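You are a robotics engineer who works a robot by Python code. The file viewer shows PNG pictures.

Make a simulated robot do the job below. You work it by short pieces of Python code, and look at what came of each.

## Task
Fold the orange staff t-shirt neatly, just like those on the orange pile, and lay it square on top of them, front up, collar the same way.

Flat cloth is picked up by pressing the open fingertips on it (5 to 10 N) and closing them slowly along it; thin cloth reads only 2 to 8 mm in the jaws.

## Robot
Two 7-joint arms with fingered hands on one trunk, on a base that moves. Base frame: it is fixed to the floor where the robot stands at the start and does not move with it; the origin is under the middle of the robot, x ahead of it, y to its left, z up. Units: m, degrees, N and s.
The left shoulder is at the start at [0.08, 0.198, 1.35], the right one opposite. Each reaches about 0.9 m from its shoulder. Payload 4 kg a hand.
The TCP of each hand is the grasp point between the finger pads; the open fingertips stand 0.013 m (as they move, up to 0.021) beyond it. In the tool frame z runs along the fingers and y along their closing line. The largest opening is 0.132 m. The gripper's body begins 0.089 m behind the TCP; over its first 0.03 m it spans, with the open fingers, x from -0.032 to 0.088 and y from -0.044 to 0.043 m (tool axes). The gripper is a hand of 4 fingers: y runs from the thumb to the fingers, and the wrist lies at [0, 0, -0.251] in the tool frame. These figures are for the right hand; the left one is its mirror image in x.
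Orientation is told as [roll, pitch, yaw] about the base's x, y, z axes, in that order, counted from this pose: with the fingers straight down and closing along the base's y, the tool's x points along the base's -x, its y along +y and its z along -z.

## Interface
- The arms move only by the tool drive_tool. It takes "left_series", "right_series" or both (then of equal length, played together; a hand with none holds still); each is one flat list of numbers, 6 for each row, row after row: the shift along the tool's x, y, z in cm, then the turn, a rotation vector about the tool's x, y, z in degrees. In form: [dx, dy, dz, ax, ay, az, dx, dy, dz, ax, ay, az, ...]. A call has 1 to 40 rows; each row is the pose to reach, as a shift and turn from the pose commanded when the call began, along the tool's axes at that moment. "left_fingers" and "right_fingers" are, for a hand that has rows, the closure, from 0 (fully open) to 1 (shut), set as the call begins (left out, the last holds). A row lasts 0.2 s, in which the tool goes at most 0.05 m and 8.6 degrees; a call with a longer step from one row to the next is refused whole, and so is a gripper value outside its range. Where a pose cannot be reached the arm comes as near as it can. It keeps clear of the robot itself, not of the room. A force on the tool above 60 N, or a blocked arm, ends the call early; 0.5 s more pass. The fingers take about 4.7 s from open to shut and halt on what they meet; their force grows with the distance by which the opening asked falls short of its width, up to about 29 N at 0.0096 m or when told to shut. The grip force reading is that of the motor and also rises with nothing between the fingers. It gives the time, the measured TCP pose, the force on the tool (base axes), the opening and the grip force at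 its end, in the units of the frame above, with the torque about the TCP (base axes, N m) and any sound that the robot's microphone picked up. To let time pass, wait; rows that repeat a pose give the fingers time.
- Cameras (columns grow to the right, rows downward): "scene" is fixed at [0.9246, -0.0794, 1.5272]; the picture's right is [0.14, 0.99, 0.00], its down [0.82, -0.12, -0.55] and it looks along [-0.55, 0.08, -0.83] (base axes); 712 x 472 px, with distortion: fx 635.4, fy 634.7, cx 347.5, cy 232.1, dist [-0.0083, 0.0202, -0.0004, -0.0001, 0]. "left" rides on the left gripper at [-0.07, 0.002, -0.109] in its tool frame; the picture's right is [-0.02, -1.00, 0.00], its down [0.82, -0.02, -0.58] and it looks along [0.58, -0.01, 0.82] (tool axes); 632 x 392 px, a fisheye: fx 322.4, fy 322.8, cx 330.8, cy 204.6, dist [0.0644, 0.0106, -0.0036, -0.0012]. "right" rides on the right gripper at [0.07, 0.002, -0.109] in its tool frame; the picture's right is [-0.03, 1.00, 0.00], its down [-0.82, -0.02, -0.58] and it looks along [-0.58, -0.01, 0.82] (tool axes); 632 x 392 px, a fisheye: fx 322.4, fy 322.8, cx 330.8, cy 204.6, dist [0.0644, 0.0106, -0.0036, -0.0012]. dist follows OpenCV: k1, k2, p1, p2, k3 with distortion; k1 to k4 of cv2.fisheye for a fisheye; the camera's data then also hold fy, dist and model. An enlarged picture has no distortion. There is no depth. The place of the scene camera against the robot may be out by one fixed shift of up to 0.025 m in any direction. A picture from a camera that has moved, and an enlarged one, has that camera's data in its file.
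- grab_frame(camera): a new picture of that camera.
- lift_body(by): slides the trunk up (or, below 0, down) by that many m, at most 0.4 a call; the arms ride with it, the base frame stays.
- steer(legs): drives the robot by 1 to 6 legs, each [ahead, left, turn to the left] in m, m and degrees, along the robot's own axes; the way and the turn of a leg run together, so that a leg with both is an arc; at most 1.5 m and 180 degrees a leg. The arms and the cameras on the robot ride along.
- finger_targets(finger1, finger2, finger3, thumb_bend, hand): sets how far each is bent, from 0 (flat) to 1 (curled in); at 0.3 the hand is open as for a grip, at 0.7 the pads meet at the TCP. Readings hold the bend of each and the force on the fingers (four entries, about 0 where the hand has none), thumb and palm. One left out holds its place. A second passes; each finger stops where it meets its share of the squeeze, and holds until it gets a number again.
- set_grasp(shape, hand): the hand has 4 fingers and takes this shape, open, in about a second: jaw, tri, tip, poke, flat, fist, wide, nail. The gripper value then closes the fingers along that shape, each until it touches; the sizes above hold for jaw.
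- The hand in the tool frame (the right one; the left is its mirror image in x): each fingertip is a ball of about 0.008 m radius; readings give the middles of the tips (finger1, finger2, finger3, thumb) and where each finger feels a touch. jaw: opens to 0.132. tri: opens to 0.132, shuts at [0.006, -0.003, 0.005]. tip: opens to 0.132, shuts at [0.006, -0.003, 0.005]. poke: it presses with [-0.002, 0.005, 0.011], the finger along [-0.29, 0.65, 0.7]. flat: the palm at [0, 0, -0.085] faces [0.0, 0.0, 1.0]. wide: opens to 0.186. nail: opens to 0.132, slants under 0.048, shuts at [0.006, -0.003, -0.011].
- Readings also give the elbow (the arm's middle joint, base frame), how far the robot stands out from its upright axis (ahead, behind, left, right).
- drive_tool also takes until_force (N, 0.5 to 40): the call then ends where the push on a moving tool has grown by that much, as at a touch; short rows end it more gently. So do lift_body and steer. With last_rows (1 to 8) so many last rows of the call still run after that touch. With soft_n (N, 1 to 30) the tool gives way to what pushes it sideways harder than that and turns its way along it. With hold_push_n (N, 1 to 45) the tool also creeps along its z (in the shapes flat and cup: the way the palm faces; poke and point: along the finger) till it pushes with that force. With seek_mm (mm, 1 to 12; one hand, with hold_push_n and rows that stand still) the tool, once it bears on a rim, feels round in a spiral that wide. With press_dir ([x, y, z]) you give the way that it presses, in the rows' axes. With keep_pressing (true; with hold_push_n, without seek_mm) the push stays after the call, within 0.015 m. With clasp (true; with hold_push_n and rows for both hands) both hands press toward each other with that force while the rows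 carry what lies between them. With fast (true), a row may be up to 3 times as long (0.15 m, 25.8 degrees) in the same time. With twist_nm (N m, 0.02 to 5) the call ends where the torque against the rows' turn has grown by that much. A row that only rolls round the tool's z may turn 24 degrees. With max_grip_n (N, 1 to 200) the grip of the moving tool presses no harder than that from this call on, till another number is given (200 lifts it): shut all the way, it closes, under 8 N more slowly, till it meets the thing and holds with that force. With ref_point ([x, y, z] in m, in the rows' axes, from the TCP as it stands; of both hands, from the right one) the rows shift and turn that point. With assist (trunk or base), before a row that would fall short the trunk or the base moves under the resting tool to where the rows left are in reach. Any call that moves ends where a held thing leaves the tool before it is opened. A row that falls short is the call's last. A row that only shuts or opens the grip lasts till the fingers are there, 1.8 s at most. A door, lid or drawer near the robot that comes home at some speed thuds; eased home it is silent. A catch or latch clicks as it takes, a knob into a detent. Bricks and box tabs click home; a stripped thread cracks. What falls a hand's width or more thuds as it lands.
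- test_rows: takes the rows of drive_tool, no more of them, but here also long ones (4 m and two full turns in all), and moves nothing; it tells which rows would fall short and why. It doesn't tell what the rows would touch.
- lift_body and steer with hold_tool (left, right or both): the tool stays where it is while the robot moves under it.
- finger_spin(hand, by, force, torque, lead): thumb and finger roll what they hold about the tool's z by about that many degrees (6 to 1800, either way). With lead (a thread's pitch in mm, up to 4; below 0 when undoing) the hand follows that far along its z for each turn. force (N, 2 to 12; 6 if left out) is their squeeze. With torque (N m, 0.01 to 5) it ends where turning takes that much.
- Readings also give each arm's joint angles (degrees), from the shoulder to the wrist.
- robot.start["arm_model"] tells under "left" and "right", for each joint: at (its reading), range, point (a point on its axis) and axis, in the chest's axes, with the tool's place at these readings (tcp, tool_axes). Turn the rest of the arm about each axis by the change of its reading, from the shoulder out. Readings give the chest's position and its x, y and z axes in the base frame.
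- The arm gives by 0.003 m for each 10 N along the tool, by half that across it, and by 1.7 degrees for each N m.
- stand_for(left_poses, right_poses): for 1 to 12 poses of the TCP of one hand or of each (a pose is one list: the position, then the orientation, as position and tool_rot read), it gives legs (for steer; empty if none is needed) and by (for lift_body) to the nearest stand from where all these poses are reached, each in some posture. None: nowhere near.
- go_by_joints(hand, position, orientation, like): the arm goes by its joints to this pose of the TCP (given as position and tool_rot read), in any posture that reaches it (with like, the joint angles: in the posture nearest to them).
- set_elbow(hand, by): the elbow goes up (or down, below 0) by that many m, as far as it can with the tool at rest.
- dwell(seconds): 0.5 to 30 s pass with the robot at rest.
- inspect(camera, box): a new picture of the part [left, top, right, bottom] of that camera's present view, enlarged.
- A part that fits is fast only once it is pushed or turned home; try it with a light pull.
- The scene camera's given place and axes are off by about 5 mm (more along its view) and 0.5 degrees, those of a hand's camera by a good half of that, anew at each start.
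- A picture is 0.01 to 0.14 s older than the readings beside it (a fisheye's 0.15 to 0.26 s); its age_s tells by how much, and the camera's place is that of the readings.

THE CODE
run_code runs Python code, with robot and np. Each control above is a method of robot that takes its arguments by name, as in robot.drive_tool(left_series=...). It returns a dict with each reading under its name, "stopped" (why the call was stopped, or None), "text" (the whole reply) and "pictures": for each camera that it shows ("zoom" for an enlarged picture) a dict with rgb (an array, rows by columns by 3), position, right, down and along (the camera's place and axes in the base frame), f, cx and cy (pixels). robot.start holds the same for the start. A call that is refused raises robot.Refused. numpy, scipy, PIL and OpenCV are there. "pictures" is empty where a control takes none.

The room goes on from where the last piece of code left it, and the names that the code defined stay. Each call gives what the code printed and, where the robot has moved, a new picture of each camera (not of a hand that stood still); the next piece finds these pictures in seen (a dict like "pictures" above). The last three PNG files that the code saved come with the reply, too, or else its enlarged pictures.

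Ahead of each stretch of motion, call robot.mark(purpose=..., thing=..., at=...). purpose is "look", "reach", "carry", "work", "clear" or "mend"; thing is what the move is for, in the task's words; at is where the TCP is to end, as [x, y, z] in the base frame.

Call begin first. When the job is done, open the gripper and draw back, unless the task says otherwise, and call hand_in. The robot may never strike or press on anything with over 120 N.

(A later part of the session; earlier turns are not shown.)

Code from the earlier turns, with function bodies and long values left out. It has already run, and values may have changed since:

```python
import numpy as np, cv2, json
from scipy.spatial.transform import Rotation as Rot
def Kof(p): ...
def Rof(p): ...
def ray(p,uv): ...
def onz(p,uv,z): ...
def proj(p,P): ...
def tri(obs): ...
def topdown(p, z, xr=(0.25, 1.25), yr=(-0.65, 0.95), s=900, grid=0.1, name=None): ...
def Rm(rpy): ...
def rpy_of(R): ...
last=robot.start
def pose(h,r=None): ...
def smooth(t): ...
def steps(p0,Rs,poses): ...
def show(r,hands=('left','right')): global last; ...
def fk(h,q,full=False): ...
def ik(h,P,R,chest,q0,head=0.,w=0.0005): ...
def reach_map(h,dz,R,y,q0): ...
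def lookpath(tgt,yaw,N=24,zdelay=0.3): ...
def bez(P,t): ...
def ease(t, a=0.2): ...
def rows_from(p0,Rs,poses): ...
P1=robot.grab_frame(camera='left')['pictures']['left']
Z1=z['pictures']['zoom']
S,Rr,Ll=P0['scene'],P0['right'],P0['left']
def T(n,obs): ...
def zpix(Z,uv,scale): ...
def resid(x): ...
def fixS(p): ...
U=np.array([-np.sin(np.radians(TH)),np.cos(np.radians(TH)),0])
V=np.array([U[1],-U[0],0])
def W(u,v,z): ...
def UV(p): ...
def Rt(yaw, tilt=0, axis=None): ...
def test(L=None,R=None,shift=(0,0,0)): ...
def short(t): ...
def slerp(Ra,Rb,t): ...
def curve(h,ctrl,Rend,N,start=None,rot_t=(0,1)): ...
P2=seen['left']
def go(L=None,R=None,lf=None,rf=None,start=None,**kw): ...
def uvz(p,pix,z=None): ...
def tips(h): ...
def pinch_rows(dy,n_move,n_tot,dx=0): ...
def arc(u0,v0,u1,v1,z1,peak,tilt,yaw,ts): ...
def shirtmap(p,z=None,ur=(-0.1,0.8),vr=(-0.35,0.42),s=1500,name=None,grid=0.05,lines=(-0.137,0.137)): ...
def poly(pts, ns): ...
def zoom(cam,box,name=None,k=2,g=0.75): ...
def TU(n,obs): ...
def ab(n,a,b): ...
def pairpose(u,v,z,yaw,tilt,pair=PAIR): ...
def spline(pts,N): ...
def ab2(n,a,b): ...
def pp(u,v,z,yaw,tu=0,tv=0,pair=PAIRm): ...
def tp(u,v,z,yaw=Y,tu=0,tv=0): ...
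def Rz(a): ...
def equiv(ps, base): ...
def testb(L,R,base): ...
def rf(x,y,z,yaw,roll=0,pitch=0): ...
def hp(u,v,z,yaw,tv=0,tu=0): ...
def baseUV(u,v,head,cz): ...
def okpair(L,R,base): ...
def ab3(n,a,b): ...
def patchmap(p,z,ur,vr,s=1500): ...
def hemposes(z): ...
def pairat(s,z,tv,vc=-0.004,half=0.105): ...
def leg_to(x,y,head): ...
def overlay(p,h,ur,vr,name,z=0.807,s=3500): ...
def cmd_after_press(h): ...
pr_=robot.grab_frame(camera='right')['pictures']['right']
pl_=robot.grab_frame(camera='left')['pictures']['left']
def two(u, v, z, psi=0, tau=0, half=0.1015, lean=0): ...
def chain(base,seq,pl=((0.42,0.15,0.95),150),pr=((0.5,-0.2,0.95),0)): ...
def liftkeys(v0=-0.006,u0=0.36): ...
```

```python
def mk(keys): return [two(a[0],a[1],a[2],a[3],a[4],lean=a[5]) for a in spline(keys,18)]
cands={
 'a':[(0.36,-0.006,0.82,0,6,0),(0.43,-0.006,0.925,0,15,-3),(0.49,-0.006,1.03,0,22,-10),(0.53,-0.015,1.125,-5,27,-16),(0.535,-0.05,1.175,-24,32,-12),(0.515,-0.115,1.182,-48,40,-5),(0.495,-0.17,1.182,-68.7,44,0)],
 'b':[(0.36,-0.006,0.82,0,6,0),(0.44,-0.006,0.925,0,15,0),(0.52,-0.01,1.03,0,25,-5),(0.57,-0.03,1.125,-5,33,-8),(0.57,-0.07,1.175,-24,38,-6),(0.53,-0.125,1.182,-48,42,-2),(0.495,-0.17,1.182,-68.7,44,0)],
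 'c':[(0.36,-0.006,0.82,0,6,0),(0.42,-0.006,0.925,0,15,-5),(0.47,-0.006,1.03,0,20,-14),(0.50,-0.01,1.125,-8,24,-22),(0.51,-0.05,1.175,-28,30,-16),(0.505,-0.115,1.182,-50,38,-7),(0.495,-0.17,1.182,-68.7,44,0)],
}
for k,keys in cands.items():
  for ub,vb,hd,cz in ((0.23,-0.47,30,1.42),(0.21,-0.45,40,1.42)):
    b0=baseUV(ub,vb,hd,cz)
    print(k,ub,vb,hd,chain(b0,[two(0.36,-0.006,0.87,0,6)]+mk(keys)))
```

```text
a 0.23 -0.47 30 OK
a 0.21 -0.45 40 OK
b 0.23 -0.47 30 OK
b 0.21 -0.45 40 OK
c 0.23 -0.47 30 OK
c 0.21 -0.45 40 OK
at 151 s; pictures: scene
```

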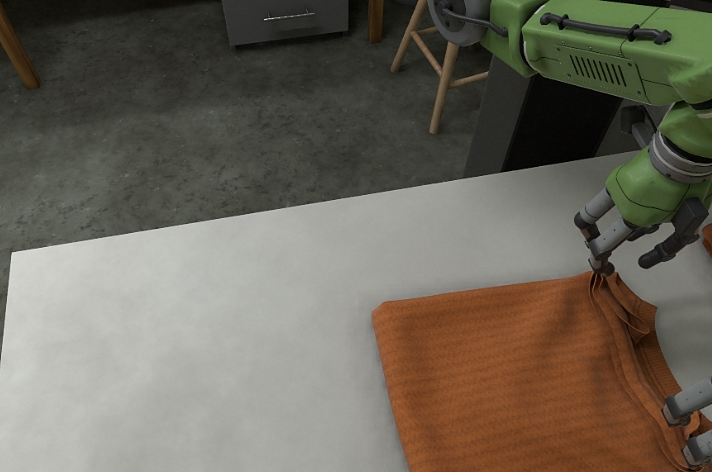

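```python
b=W(0.23,-0.47,0); lg=leg_to(b[0],b[1],30); print(b,lg)
robot.mark(purpose='reach',thing='folded end of the orange t-shirt',at=two(0.36,-0.006,0.82,0,6)[1][0].round(3).tolist())
r=robot.steer(legs=[lg]); show(r)
r=robot.lift_body(by=round(1.418-last['chest position'][2],3)); show(r)
print(np.round(UV(last['chest position']),4),np.round(UV(pose('left')[0]),4),np.round(UV(pose('right')[0]),4))
shirtmap(robot.grab_frame(camera='left')['pictures']['left'],z=0.815,ur=(0.2,1.15),vr=(-0.3,0.25),name='t1.png',lines=())
shirtmap(robot.grab_frame(camera='right')['pictures']['right'],z=0.815,ur=(0.2,1.15),vr=(-0.3,0.25),name='t2.png',lines=());
```

```text
[ 0.25300553 -0.12651971  0.        ] [-0.0507, -0.4992, 60.3]
t 154.3 stopped None
left [0.5506, 0.2721, 0.9195] [0.0, 0.1, -116.7] F [0.0, -0.1, 1.3] gap 0.0312 grip 0.0 ff [0.1, 0.1, 0.0, 0.0, 0.1, 0.1] q [0.0, -18.7, 64.7, 72.4, 104.5, 165.0, 48.4]
right [0.4593, 0.0903, 0.92] [-0.1, 0.0, 63.4] F [0.8, 1.5, -0.3] gap 0.0299 grip 0.0 ff [0.0, 0.0, 0.0, 0.1, 0.0, 0.0] q [-53.5, -29.0, 73.8, 71.8, 110.6, 158.6, 40.3]
base [0.248, -0.126, 29.8] chest [0.2493, -0.1253, 1.3076]
t 156.2 stopped None
left [0.5517, 0.2709, 1.0294] [-0.1, 0.2, -116.7] F [-0.3, -1.8, 1.0] gap 0.0312 grip 0.1 ff [0.0, 0.0, 0.0, 0.0, 0.0, 0.1] q [0.0, -19.6, 67.2, 70.7, 105.3, 164.2, 49.3]
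right [0.4608, 0.0896, 1.03] [0.0, 0.0, 63.4] F [-0.2, 1.6, -0.9] gap 0.0299 grip 0.1 ff [0.1, 0.1, 0.1, 0.0, 0.0, 0.0] q [-53.4, -29.9, 76.2, 70.2, 111.1, 158.0, 40.7]
base [0.2481, -0.1263, 29.8] chest [0.2506, -0.1268, 1.4136]
[ 0.2299 -0.4724  1.4136] [ 0.6087 -0.1479  1.0294] [ 0.4332 -0.2496  1.03  ]
at 156 s; pictures: scene, right, left, t1.png, t2.png
```

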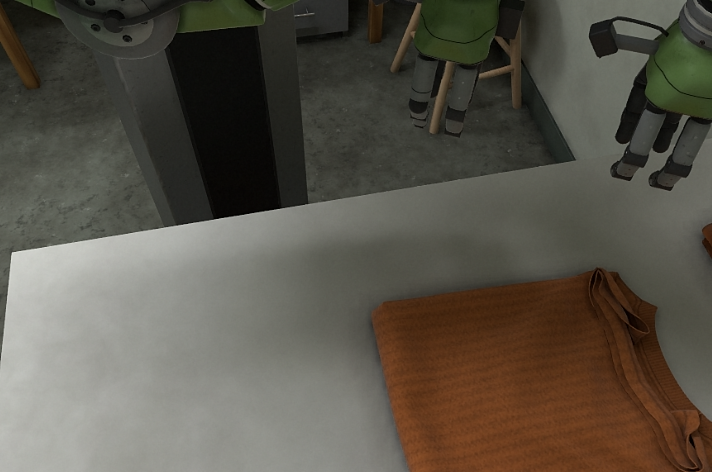

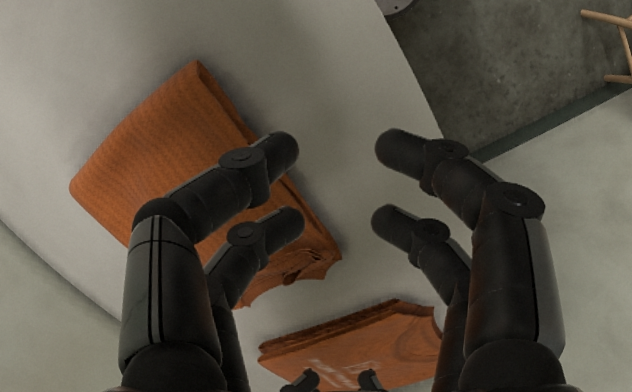

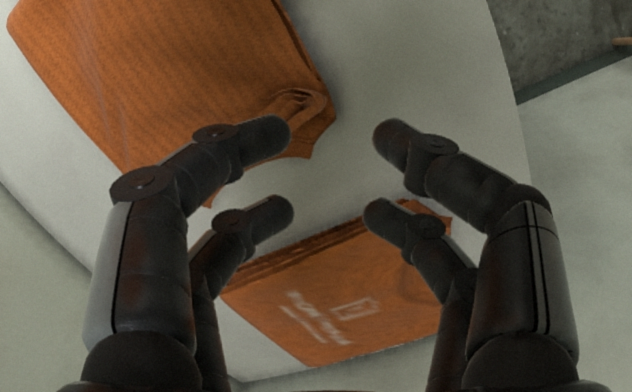

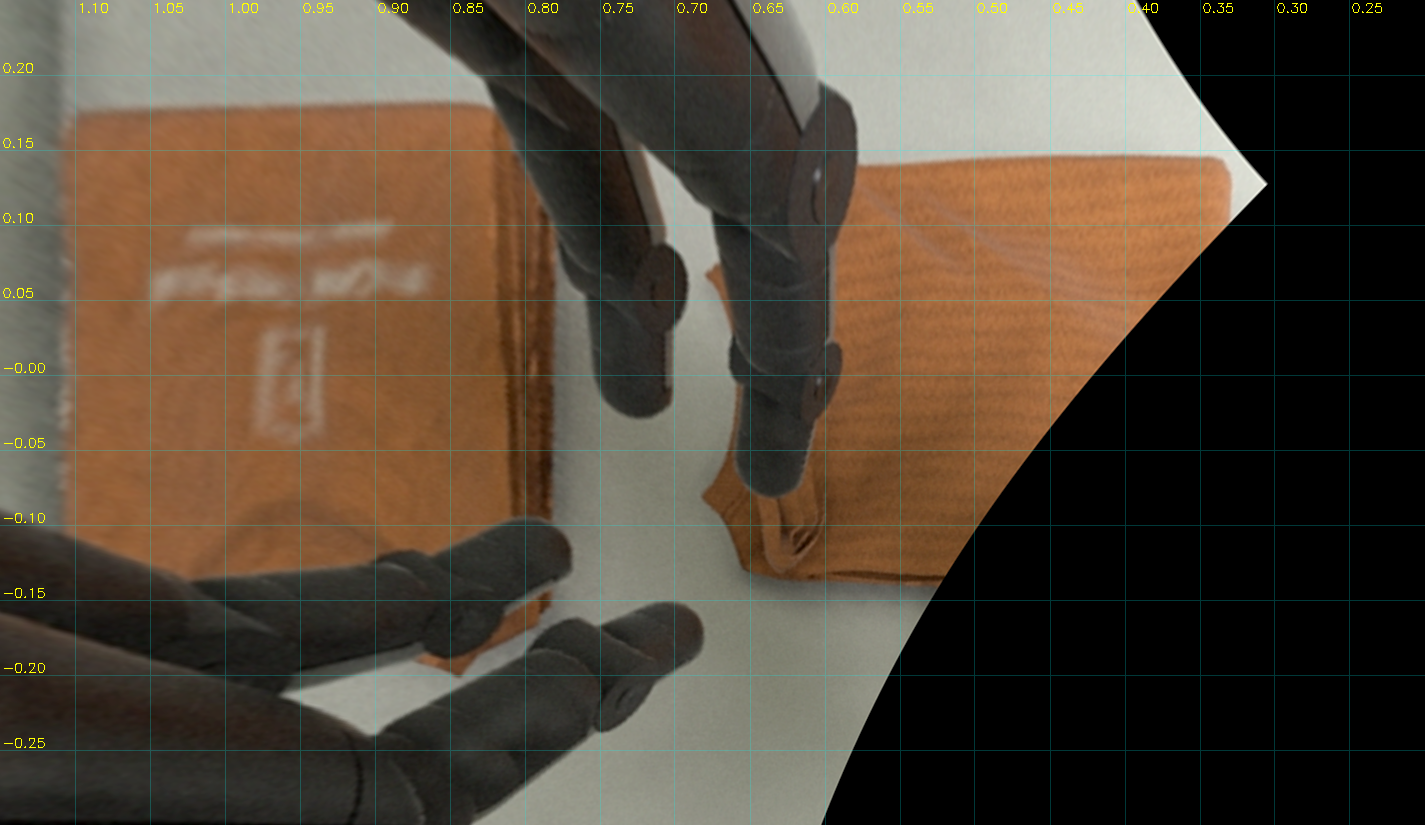

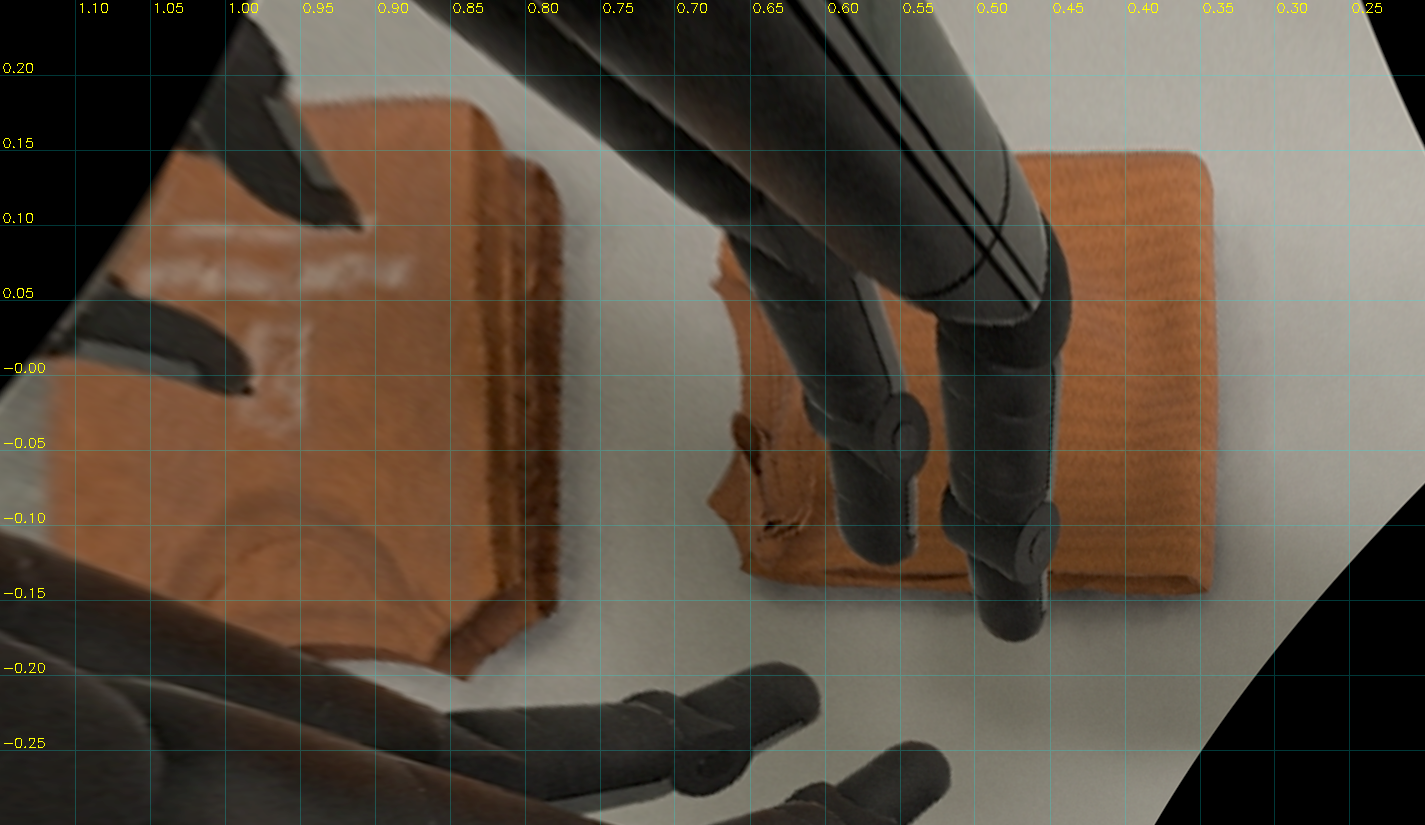

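```python
gl,gr=two(0.36,-0.007,0.868,0,6,half=0.102)
N=16
pl=pose('left')[0]; pr=pose('right')[0]
L=curve('left',[W(0.58,-0.12,1.0),W(0.42,-0.11,0.94),gl[0]],gl[1],N)
R=curve('right',[W(0.30,-0.13,1.0),W(0.33,0.09,0.96),gr[0]],gr[1],N)
t=test(L,R); print(t,steps(*pose('left'),L),steps(*pose('right'),R))
if 'every' in t:
    r=go(L,R,lf=1-0.037/0.132,rf=1-0.037/0.132)
    pl_=robot.grab_frame(camera='left')['pictures']['left']; pr_=robot.grab_frame(camera='right')['pictures']['right']
    overlay(pl_,'left',(0.28,0.48),(-0.19,-0.02),'t1.png',z=0.815); overlay(pr_,'right',(0.28,0.48),(0.02,0.19),'t2.png',z=0.815)
```

```text
every row is in reach (np.float64(0.02793983918499302), np.float64(4.268703046929694)) (np.float64(0.03980837842354996), np.float64(4.277111061523792))
t 160.7 stopped None
left [0.6055, 0.0256, 0.8681] [-6.3, -0.1, -176.4] F [-0.1, 0.4, 2.4] gap 0.0374 grip 0.1 ff [0.0, 0.0, 0.1, 0.1, 0.0, 0.0] q [-42.0, -9.0, 37.8, 67.8, 132.0, 121.7, 63.4]
right [0.8085, 0.0372, 0.8685] [6.2, 0.1, 3.4] F [-0.4, 0.9, 0.3] gap 0.0374 grip 0.0 ff [0.0, 0.0, 0.0, 0.0, 0.1, 0.1] q [-5.1, 10.8, 31.3, 49.0, 151.5, 106.5, 87.4]
base [0.2481, -0.1262, 29.8] chest [0.2521, -0.1276, 1.4154]
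["left joints allow a turn about the tool's z of: [250.0, -110.0]", "right joints allow a turn about the tool's z of: [80.0, -260.0]"]
at 161 s; pictures: scene, right, left, t1.png, t2.png
```

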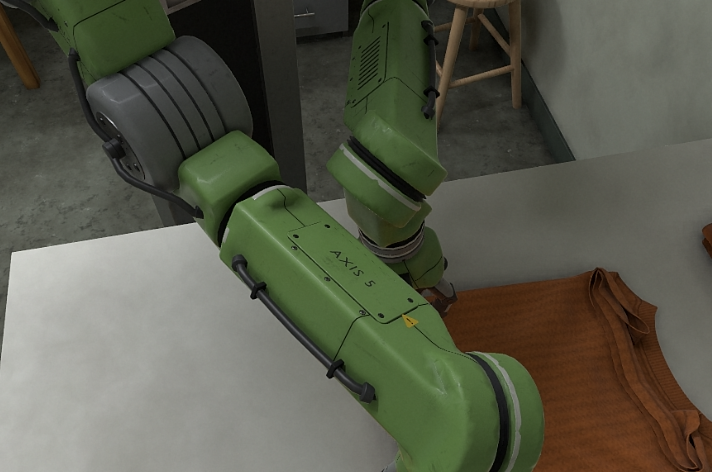

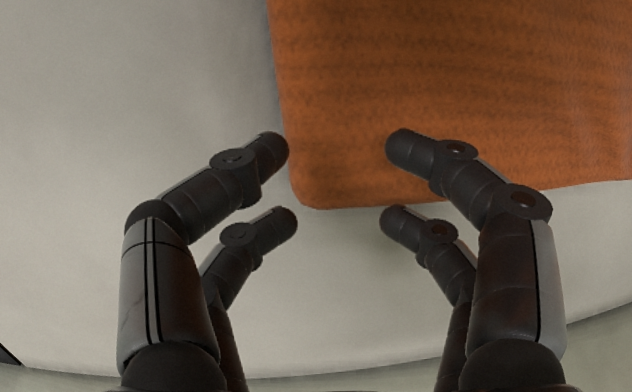

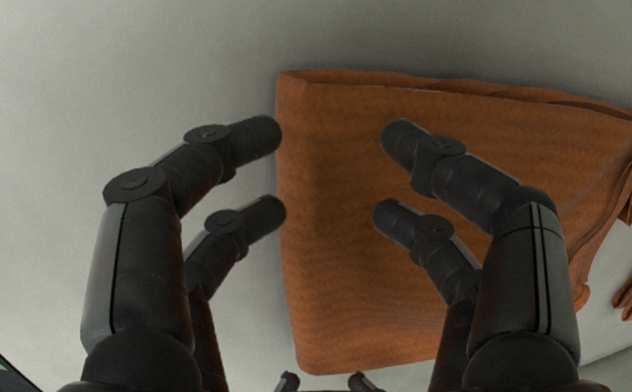

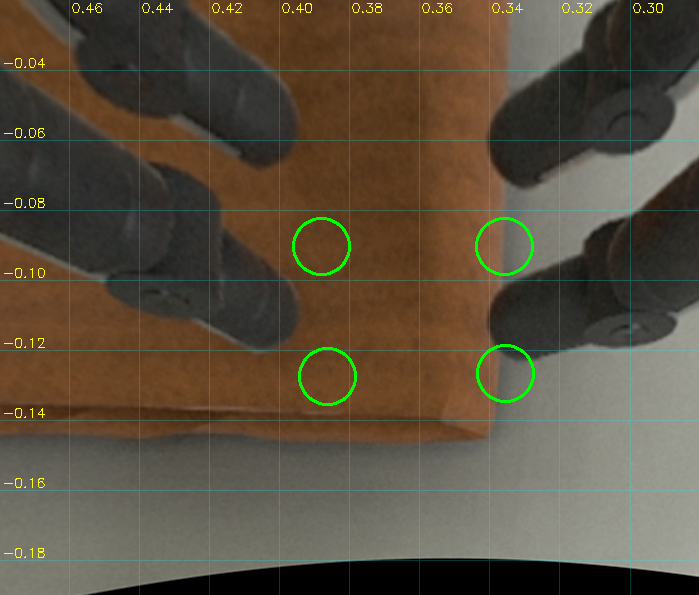

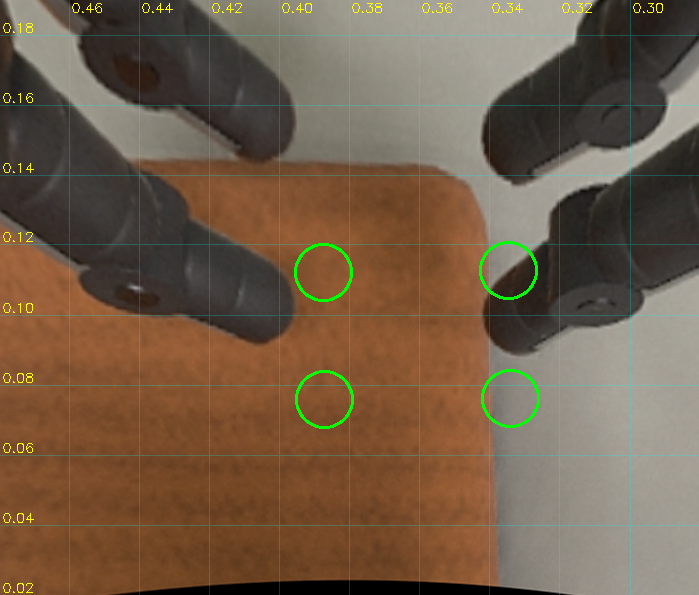

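```python
al=two(0.356,-0.0045,0.828,0,6,half=0.1045)[0]; ar=two(0.360,-0.0045,0.828,0,6,half=0.1045)[1]
L=curve('left',[al[0]+[0,0,0.012],al[0]],al[1],4,start=gl); R=curve('right',[ar[0]+[0,0,0.012],ar[0]],ar[1],4,start=gr)
t=test(L,R); print(t)
if 'every' in t:
    r=go(L,R,start={'left':gl,'right':gr})
    r=robot.drive_tool(left_series=[0]*6*9,right_series=[0]*6*9,hold_push_n=8); show(r)
    print(np.round([UV(t) for t in tips('left')],4).tolist()); print(np.round([UV(t) for t in tips('right')],4).tolist())
    Zf=zoom('left',[220,40,440,260],'z1.png',k=1.5,g=0.6); Zg=zoom('right',[220,60,440,280],'z2.png',k=1.5)
```

```text
every row is in reach
t 161.9 stopped None
left [0.6052, 0.022, 0.8279] [-6.3, -0.2, -176.4] F [0.7, 0.8, 2.5] gap 0.0374 grip 0.1 ff [0.0, 0.0, 0.0, 0.0, 0.0, 0.0] q [-42.5, -5.7, 31.4, 64.6, 137.1, 112.7, 69.6]
right [0.8133, 0.0378, 0.8291] [6.2, 0.1, 3.4] F [1.0, 0.1, -0.1] gap 0.0374 grip 0.1 ff [0.0, 0.1, 0.1, 0.0, 0.0, 0.0] q [-4.9, 15.9, 23.8, 44.3, 155.9, 96.9, 90.8]
base [0.2481, -0.1262, 29.8] chest [0.2519, -0.1276, 1.4154]
["left joints allow a turn about the tool's z of: [250.0, -100.0]", "right joints allow a turn about the tool's z of: [80.0, -260.0]"]
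t 164.3 stopped None
left [0.6051, 0.022, 0.8187] [-6.5, 0.0, -176.4] F [-0.2, -0.8, 7.9] gap 0.0359 grip 0.0 ff [0.0, 0.1, 0.0, 0.1, 0.0, 0.0] q [-42.5, -4.6, 29.8, 63.6, 138.1, 110.3, 71.0]
right [0.8141, 0.0398, 0.8175] [6.6, -0.2, 3.3] F [-1.0, -1.8, 7.9] gap 0.0367 grip 0.1 ff [0.1, 0.0, 0.0, 0.0, 0.0, 0.1] q [-4.9, 18.0, 21.0, 42.4, 157.8, 93.2, 92.1]
base [0.2481, -0.1263, 29.8] chest [0.2501, -0.1289, 1.4155]
[[0.332, -0.1274, 0.8114], [0.3322, -0.0911, 0.8108], [0.3834, -0.0915, 0.8168], [0.3829, -0.1282, 0.8163]]
[[0.3879, 0.0814, 0.815], [0.3876, 0.1179, 0.8152], [0.3369, 0.1183, 0.8097], [0.3364, 0.082, 0.8096]]
at 165 s; pictures: scene, right, left, z1.png, z2.png
```

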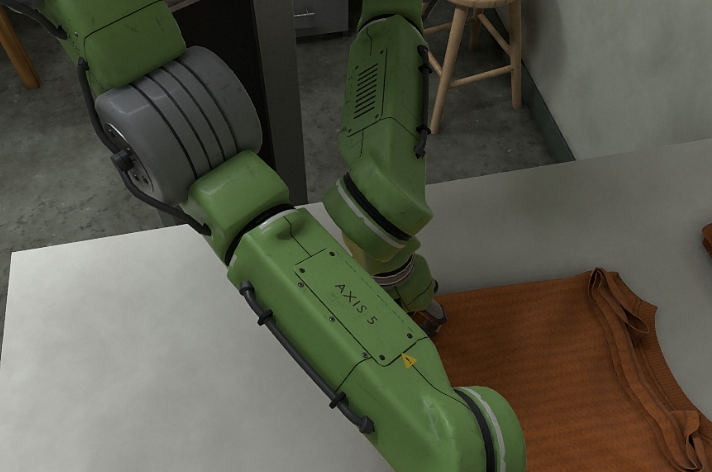

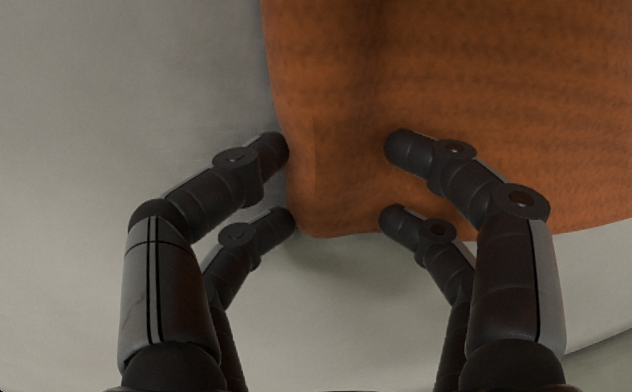

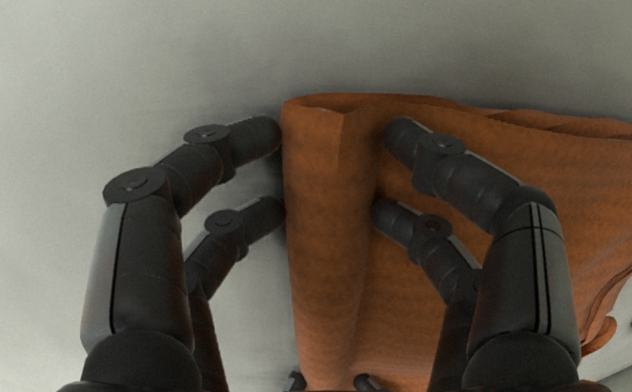

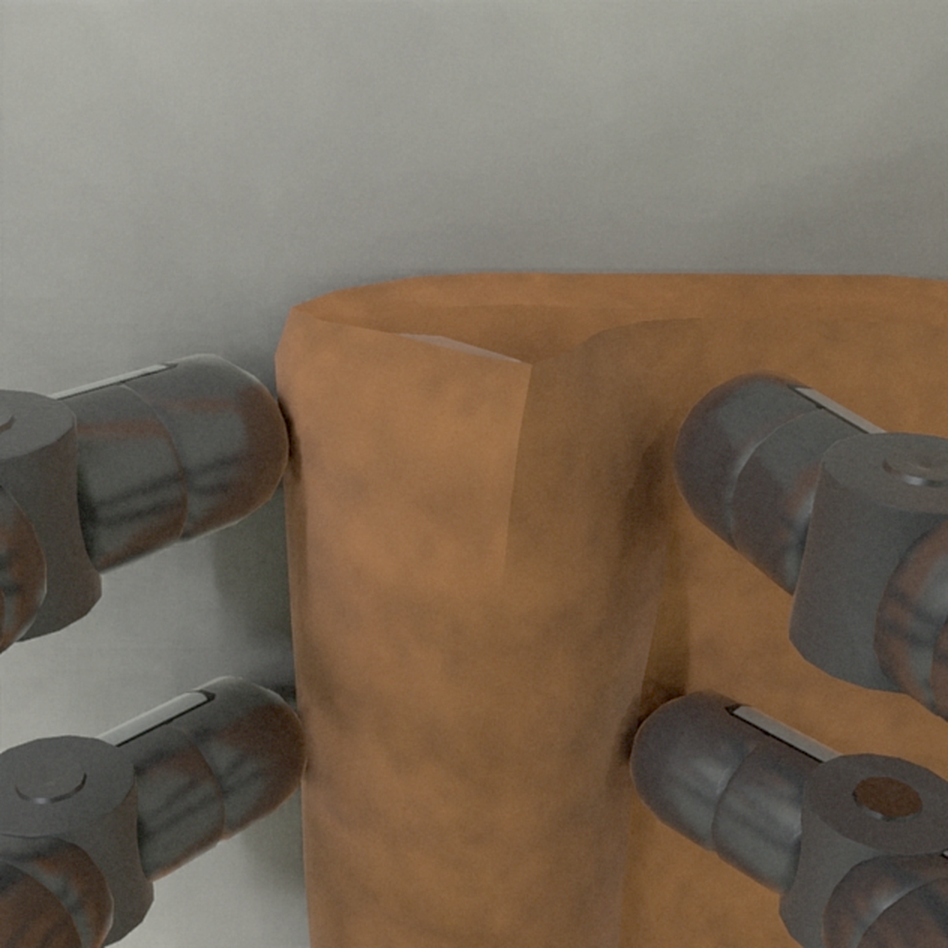

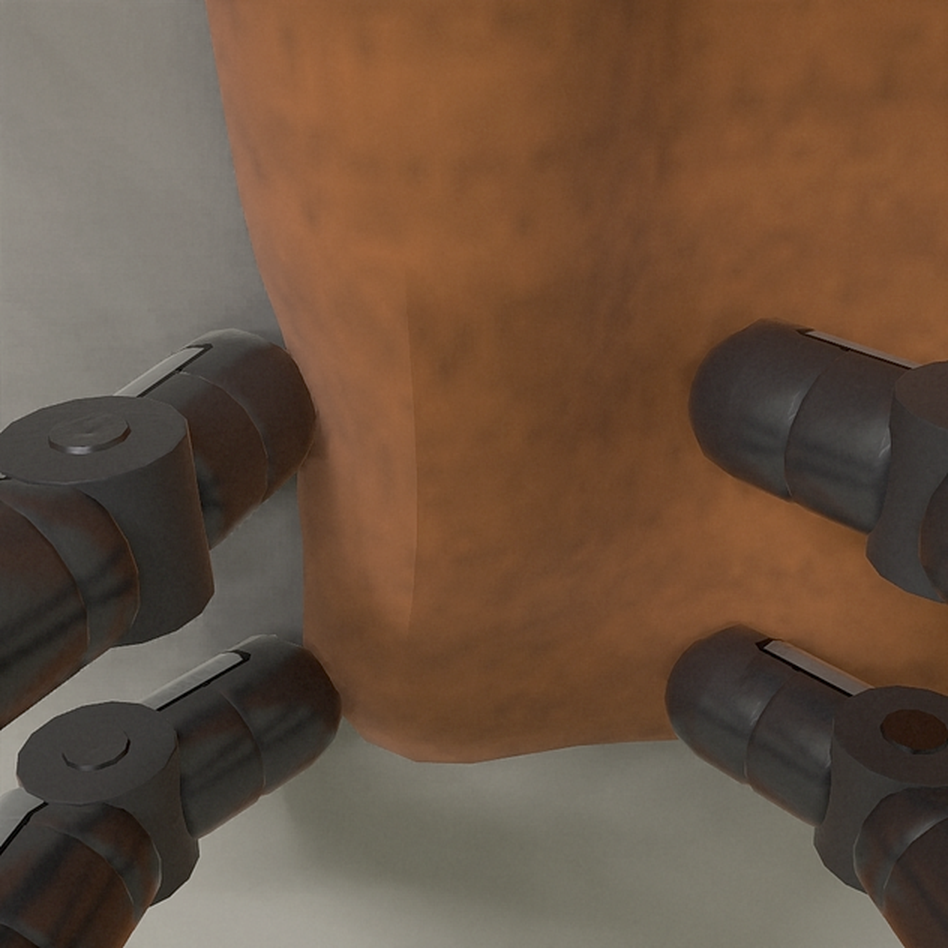

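```python
robot.mark(purpose='carry',thing='folded orange t-shirt',at=W(0.835,0.128,0.86).round(3).tolist())
r=robot.drive_tool(left_series=pinch_rows(-0.008,5,9),right_series=pinch_rows(0.008,5,9),left_fingers=1,right_fingers=1,hold_push_n=8); show(r)
print(np.round([UV(t) for t in tips('left')],4).tolist()); print(np.round([UV(t) for t in tips('right')],4).tolist())
Zf=zoom('left',[220,40,440,260],'z1.png',k=1.5,g=0.6); Zg=zoom('right',[220,60,440,280],'z2.png',k=1.5)
```

```text
t 167.7 stopped None
left [0.6059, 0.0311, 0.8202] [-6.2, 0.1, -176.4] F [0.7, 0.9, 8.5] gap 0.0101 grip 28.9 ff [0.1, 0.0, 0.0, 0.0, 0.0, 0.0] q [-41.1, -5.2, 30.2, 64.2, 138.3, 110.3, 69.5]
right [0.8126, 0.0479, 0.8194] [6.4, -0.1, 3.4] F [0.0, 0.8, 6.7] gap 0.0029 grip 28.7 ff [0.0, 0.0, 0.0, 0.0, 0.0, 0.0] q [-5.8, 19.0, 20.7, 41.8, 157.6, 93.2, 92.9]
base [0.2481, -0.1263, 29.8] chest [0.2502, -0.128, 1.4154]
[[0.3606, -0.126, 0.8146], [0.3596, -0.0894, 0.8149], [0.38, -0.0902, 0.8184], [0.3812, -0.1266, 0.8175]]
[[0.3855, 0.0808, 0.8157], [0.3849, 0.1168, 0.8156], [0.3656, 0.1166, 0.814], [0.3653, 0.0809, 0.8139]]
at 168 s; pictures: scene, right, left, z1.png, z2.png
```

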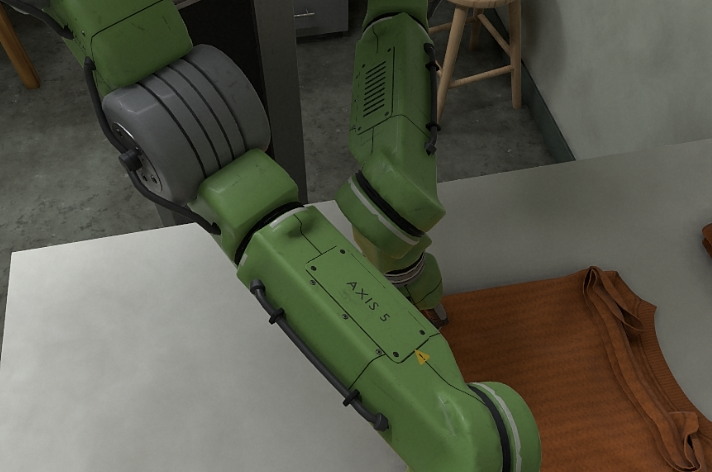

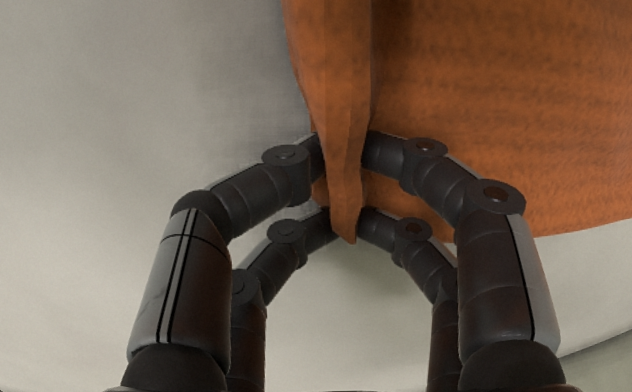

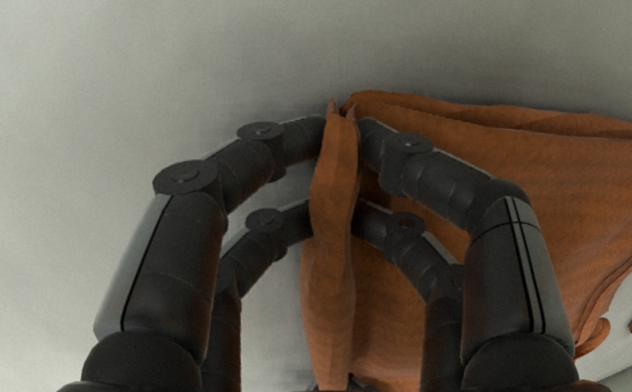

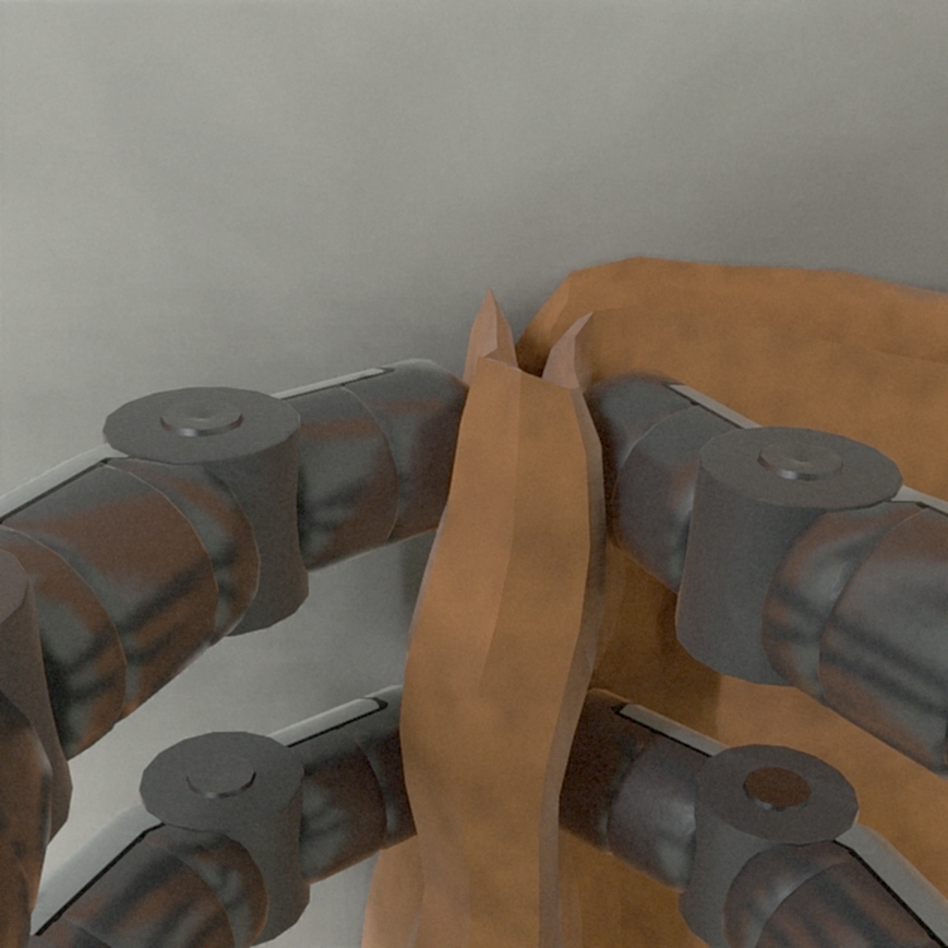

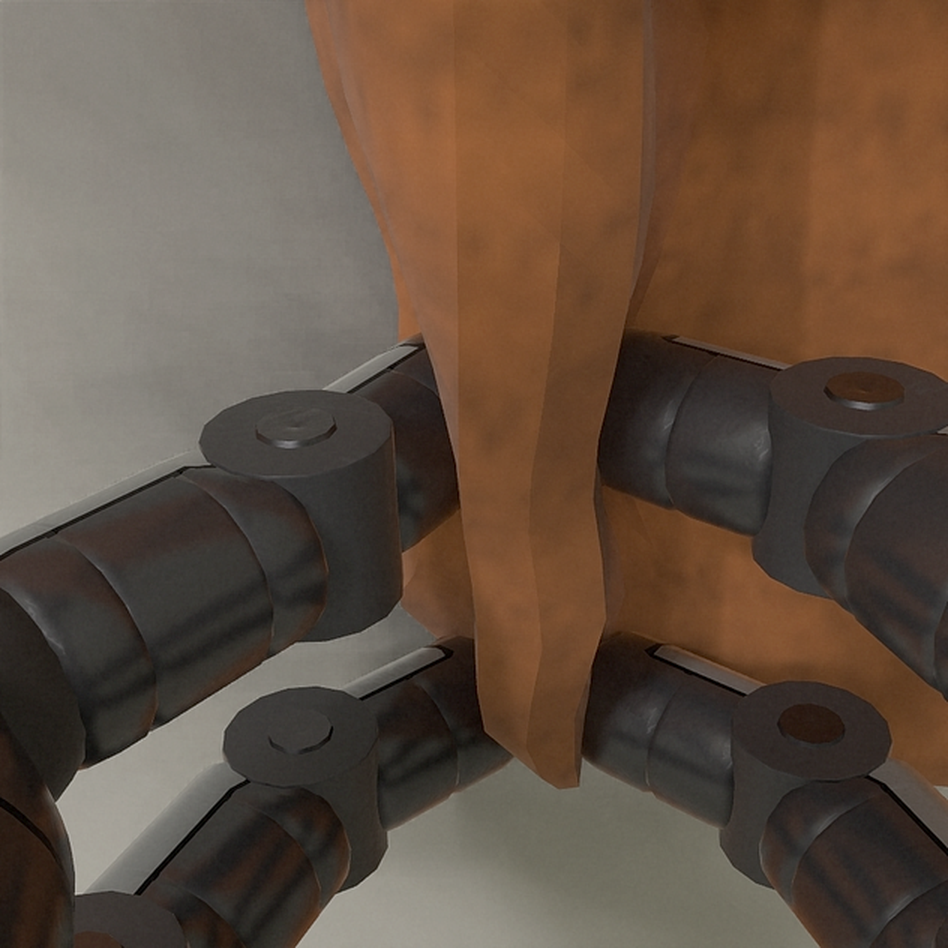

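```python
HALF=0.1035
keys=[(0.368,-0.0045,0.8198,0,6,0),(0.44,-0.0045,0.925,0,15,0),(0.52,-0.008,1.03,0,25,-4),(0.575,-0.02,1.125,0,32,-8),(0.585,-0.04,1.175,-8,36,-8),(0.56,-0.095,1.185,-36,40,-4),(0.495,-0.17,1.185,-68.7,44,0)]
LIFT=[two(a[0],a[1],a[2],a[3],a[4],half=HALF,lean=a[5]) for a in spline(keys,39)]
L=[p[0] for p in LIFT]; R=[p[1] for p in LIFT]
t=test(L,R); print(t,steps(*pose('left'),L),steps(*pose('right'),R))
if 'every' in t:
    r=go(L[:14],R[:14],start={'left':cmd_after_press('left'),'right':cmd_after_press('right')})
    print(np.round(UV(pose('left')[0]),4),np.round(UV(pose('right')[0]),4),np.round(UV(L[13][0]),4),np.round(UV(R[13][0]),4))
```

```text
every row is in reach (np.float64(0.02334313638427361), np.float64(5.775262393305329)) (np.float64(0.027778519840867762), np.float64(5.775262393305311))
t 172.4 stopped None
left [0.5922, 0.1883, 1.0333] [-24.9, 4.1, -176.5] F [0.2, 0.6, -1.1] gap 0.0104 grip 28.7 ff [0.0, 0.0, 0.1, 0.0, 0.1, 0.1] q [-29.9, -25.9, 68.4, 72.6, 96.7, 143.1, 27.9]
right [0.8, 0.2003, 1.0316] [25.0, -3.9, 3.3] F [-1.2, 0.8, 0.4] gap 0.0031 grip 29.4 ff [0.0, 0.1, 0.0, 0.0, 0.0, 0.1] q [-14.0, 19.4, 35.6, 55.0, 160.9, 110.0, 96.7]
base [0.2481, -0.1262, 29.8] chest [0.2518, -0.1267, 1.4154]
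["left joints allow a turn about the tool's z of: [210.0, -160.0]", "right joints allow a turn about the tool's z of: [70.0, -270.0]"]
[ 0.5238 -0.1125  1.0333] [0.5233 0.0957 1.0316] [ 0.5228 -0.1118  1.034 ] [0.5228 0.0952 1.034 ]
at 173 s; pictures: scene, right, left
```

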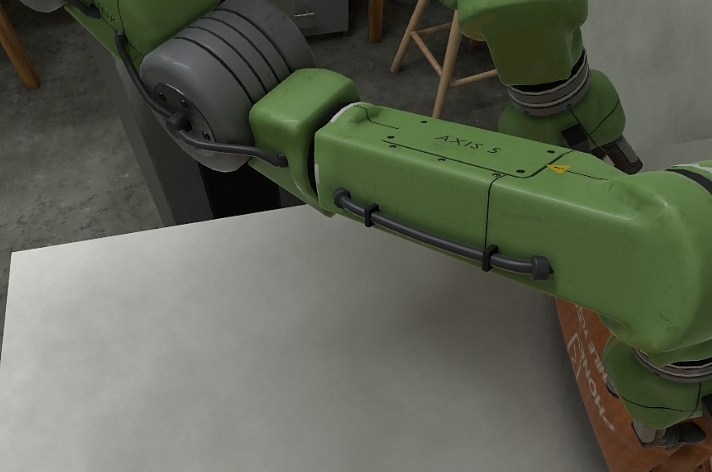

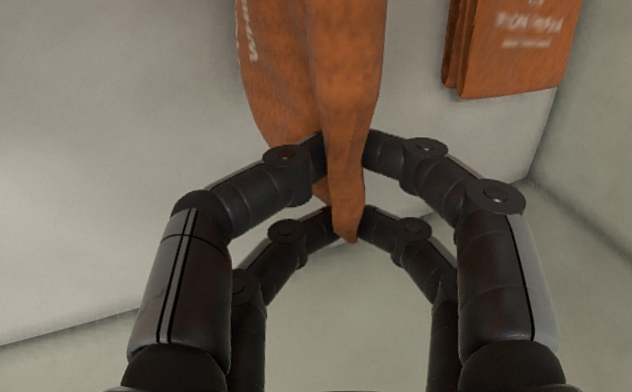

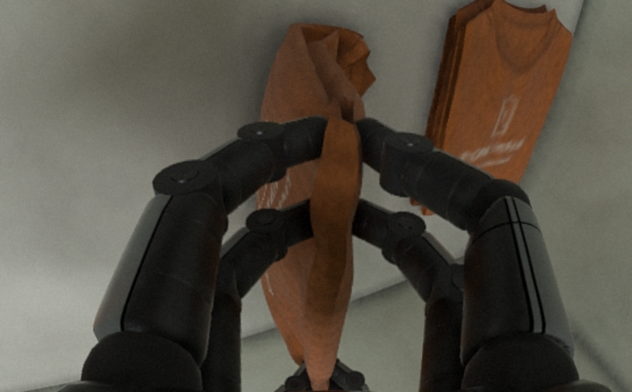

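```python
r=go(L[14:],R[14:],start={'left':L[13],'right':R[13]}); gl,gr=LIFT[-1]
print(np.round(UV(pose('left')[0]),4),np.round(UV(pose('right')[0]),4))
```

```text
t 178.2 stopped stopped in row 24 (left hand): the arm was blocked (arm near the robot's body); the commanded pose is now the measured one
left [0.4977, 0.2622, 1.1846] [-42.9, 1.5, 121.8] F [-0.5, 0.5, 0.1] gap 0.0101 grip 28.5 ff [0.0, 0.0, 0.0, 0.1, 0.0, 0.0] q [6.4, -54.2, 67.1, 127.8, 142.4, 121.0, -42.9]
right [0.6012, 0.0805, 1.1842] [43.3, -1.1, -59.4] F [0.4, 1.2, -0.1] gap 0.0031 grip 29.6 ff [0.0, 0.1, 0.1, 0.0, 0.0, 0.0] q [-52.8, -30.7, 66.4, 106.1, 91.6, 138.9, 156.5]
base [0.2481, -0.1263, 29.8] chest [0.2496, -0.1275, 1.4097]
["left joints allow a turn about the tool's z of: [20.0, -240.0]", "right joints allow a turn about the tool's z of: [40.0, -350.0]", 'stops so far: 1', "stopped in row 24 (left hand): the arm was blocked (arm near the robot's body); the commanded pose is now the measured one"]
[ 0.6033 -0.2024  1.1846] [ 0.4157 -0.11    1.1842]
at 178 s; pictures: scene, right, left
```

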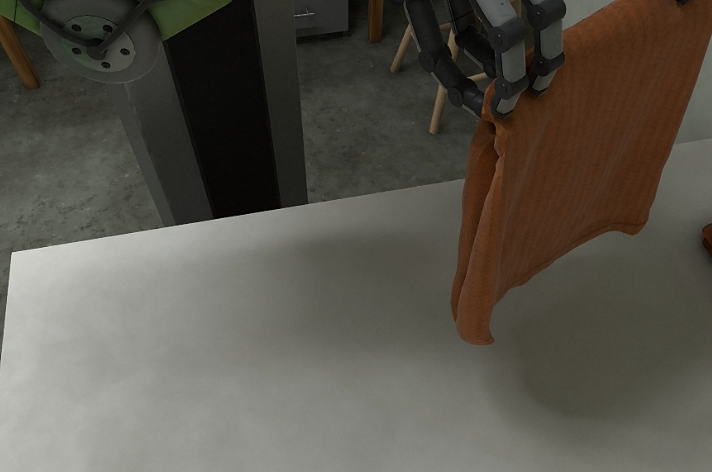

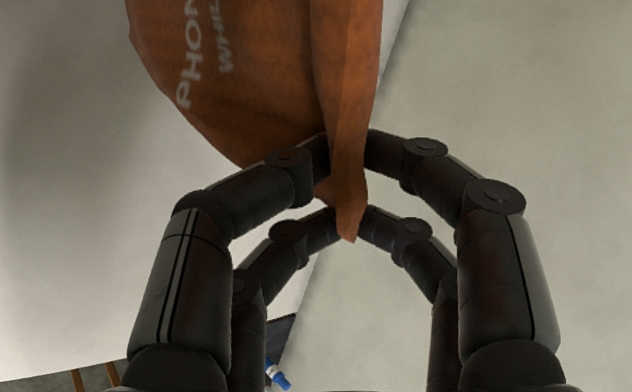

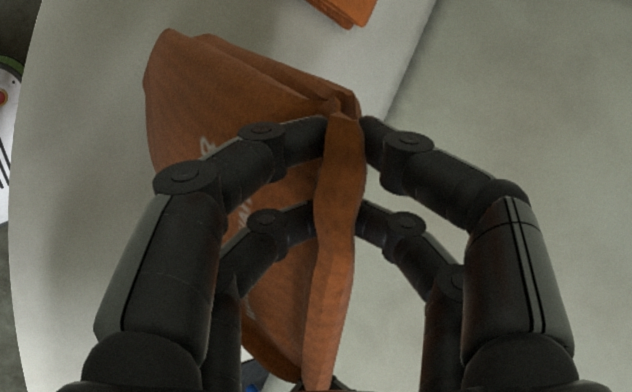

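```python
sc=fixS(seen['scene']); pl,pr=pose('left')[0],pose('right')[0]
e=(pr-pl); e[2]=0; HALF=np.linalg.norm(e)/2; e/=np.linalg.norm(e); nrm=np.array([-e[1],e[0],0]); print('half',HALF,'stands out',last['stands out'])
def onplane(p,px,off=0):
    d=ray(p,px)[0]; o=np.array(p['position']); X=o+d*((pl+nrm*off-o)@nrm)/(d@nrm); return np.round([(X-pl)@e,X[2]],3)
for px in [(492,343),(640,232),(570,255),(455,318),(485,95)]: print(px,onplane(sc,px,0.0),onplane(sc,px,-0.02))
print('left cam shoulder',onplane(seen['left'],(170,30),-0.02),onplane(seen['left'],(170,30),-0.035))
def mk2(keys,N): return [two(a[0],a[1],a[2],a[3],a[4],half=HALF,lean=a[5]) for a in spline(keys,N)]
for ub,vb,hd in ((0.77,-0.655,5),(0.765,-0.655,8)):
    b0=baseUV(ub,vb,hd,last['chest position'][2])
    A=Rz(hd-last['robot x, y, heading'][2]); c=np.array(b0[:2]+(0,))+A@((pl+pr)/2-np.array(list(last['chest position'][:2])+[0])); cu=UV(c); ps=-63.8+hd-29.8
    keys=[(cu[0],cu[1],1.184,ps,43,0),(0.925,-0.235,1.135,-88,38,7),(0.932,-0.175,1.075,-88.7,28,9),(0.935,-0.10,1.02,-88.7,18,9),(0.937,-0.03,0.97,-88.7,8,9)]
    P=mk2(keys,20); print(np.round(cu,3),ps,short(testb([p[0] for p in P],[p[1] for p in P],b0))[:300])
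```

```text
half 0.10455517682066248 stands out [0.44, 0.28, 0.31, 0.35]
(492, 343) [0.041 0.526] [-0.005  0.425]
(640, 232) [-0.373  0.478] [-0.462  0.373]
(570, 255) [-0.084  0.68 ] [-0.143  0.595]
(455, 318) [0.175 0.787] [0.142 0.713]
(485, 95) [0.225 1.195] [0.198 1.163]
left cam shoulder [-0.056  1.07 ] [-0.059  1.12 ]
[ 0.891 -0.249  1.184] -88.6 OK
[ 0.907 -0.256  1.184] -85.6 OK
at 180 s; pictures: scene
```

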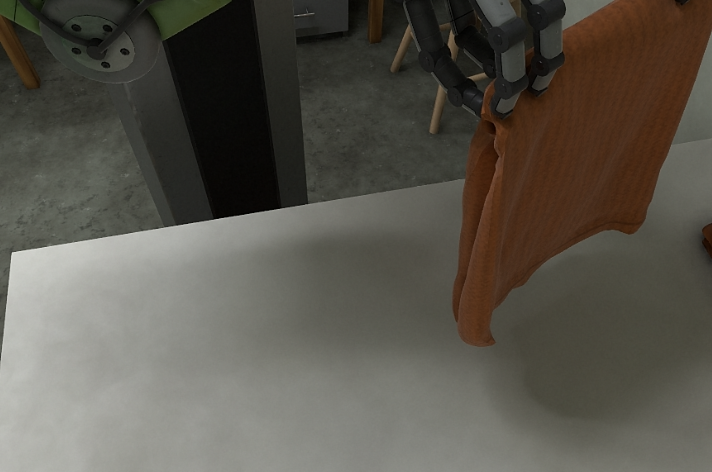

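```python
pl_=robot.grab_frame(camera='left')['pictures']['left']; sc=fixS(robot.grab_frame(camera='scene')['pictures']['scene'])
Zf=zoom('left',[120,0,380,260],'z1.png',k=1.7,g=0.55); Ze=zoom('scene',[420,120,712,360],'z2.png',k=1.8,g=0.65)
def rel(X): return np.round([(X-pl)@e,(X-pl)@nrm,X[2]],3)
for a,b in (((636,233),(212,37)),((645,226),(212,37)),((645,226),(170,30))):
    X,res=tri([(sc,a),(pl_,b)]); print(rel(X),np.round(res,3))
for px in [(170,30),(145,75),(212,37),(155,165)]:
    print(px,[rel(onz(pl_,[px],z)[0]).tolist() for z in (0.86,0.89)])
```

```text
[-0.026  0.08   0.887] [0.005 0.005]
[-0.03   0.079  0.899] [0.001 0.001]
[-0.048  0.058  0.864] [0.017 0.017]
(170, 30) [[-0.04, 0.043, 0.86], [-0.042, 0.034, 0.89]]
(145, 75) [[0.008, 0.007, 0.86], [0.002, 0.0, 0.89]]
(212, 37) [[-0.026, 0.096, 0.86], [-0.029, 0.083, 0.89]]
(155, 165) [[0.124, -0.001, 0.86], [0.11, -0.007, 0.89]]
at 180 s; pictures: z1.png, z2.png
```

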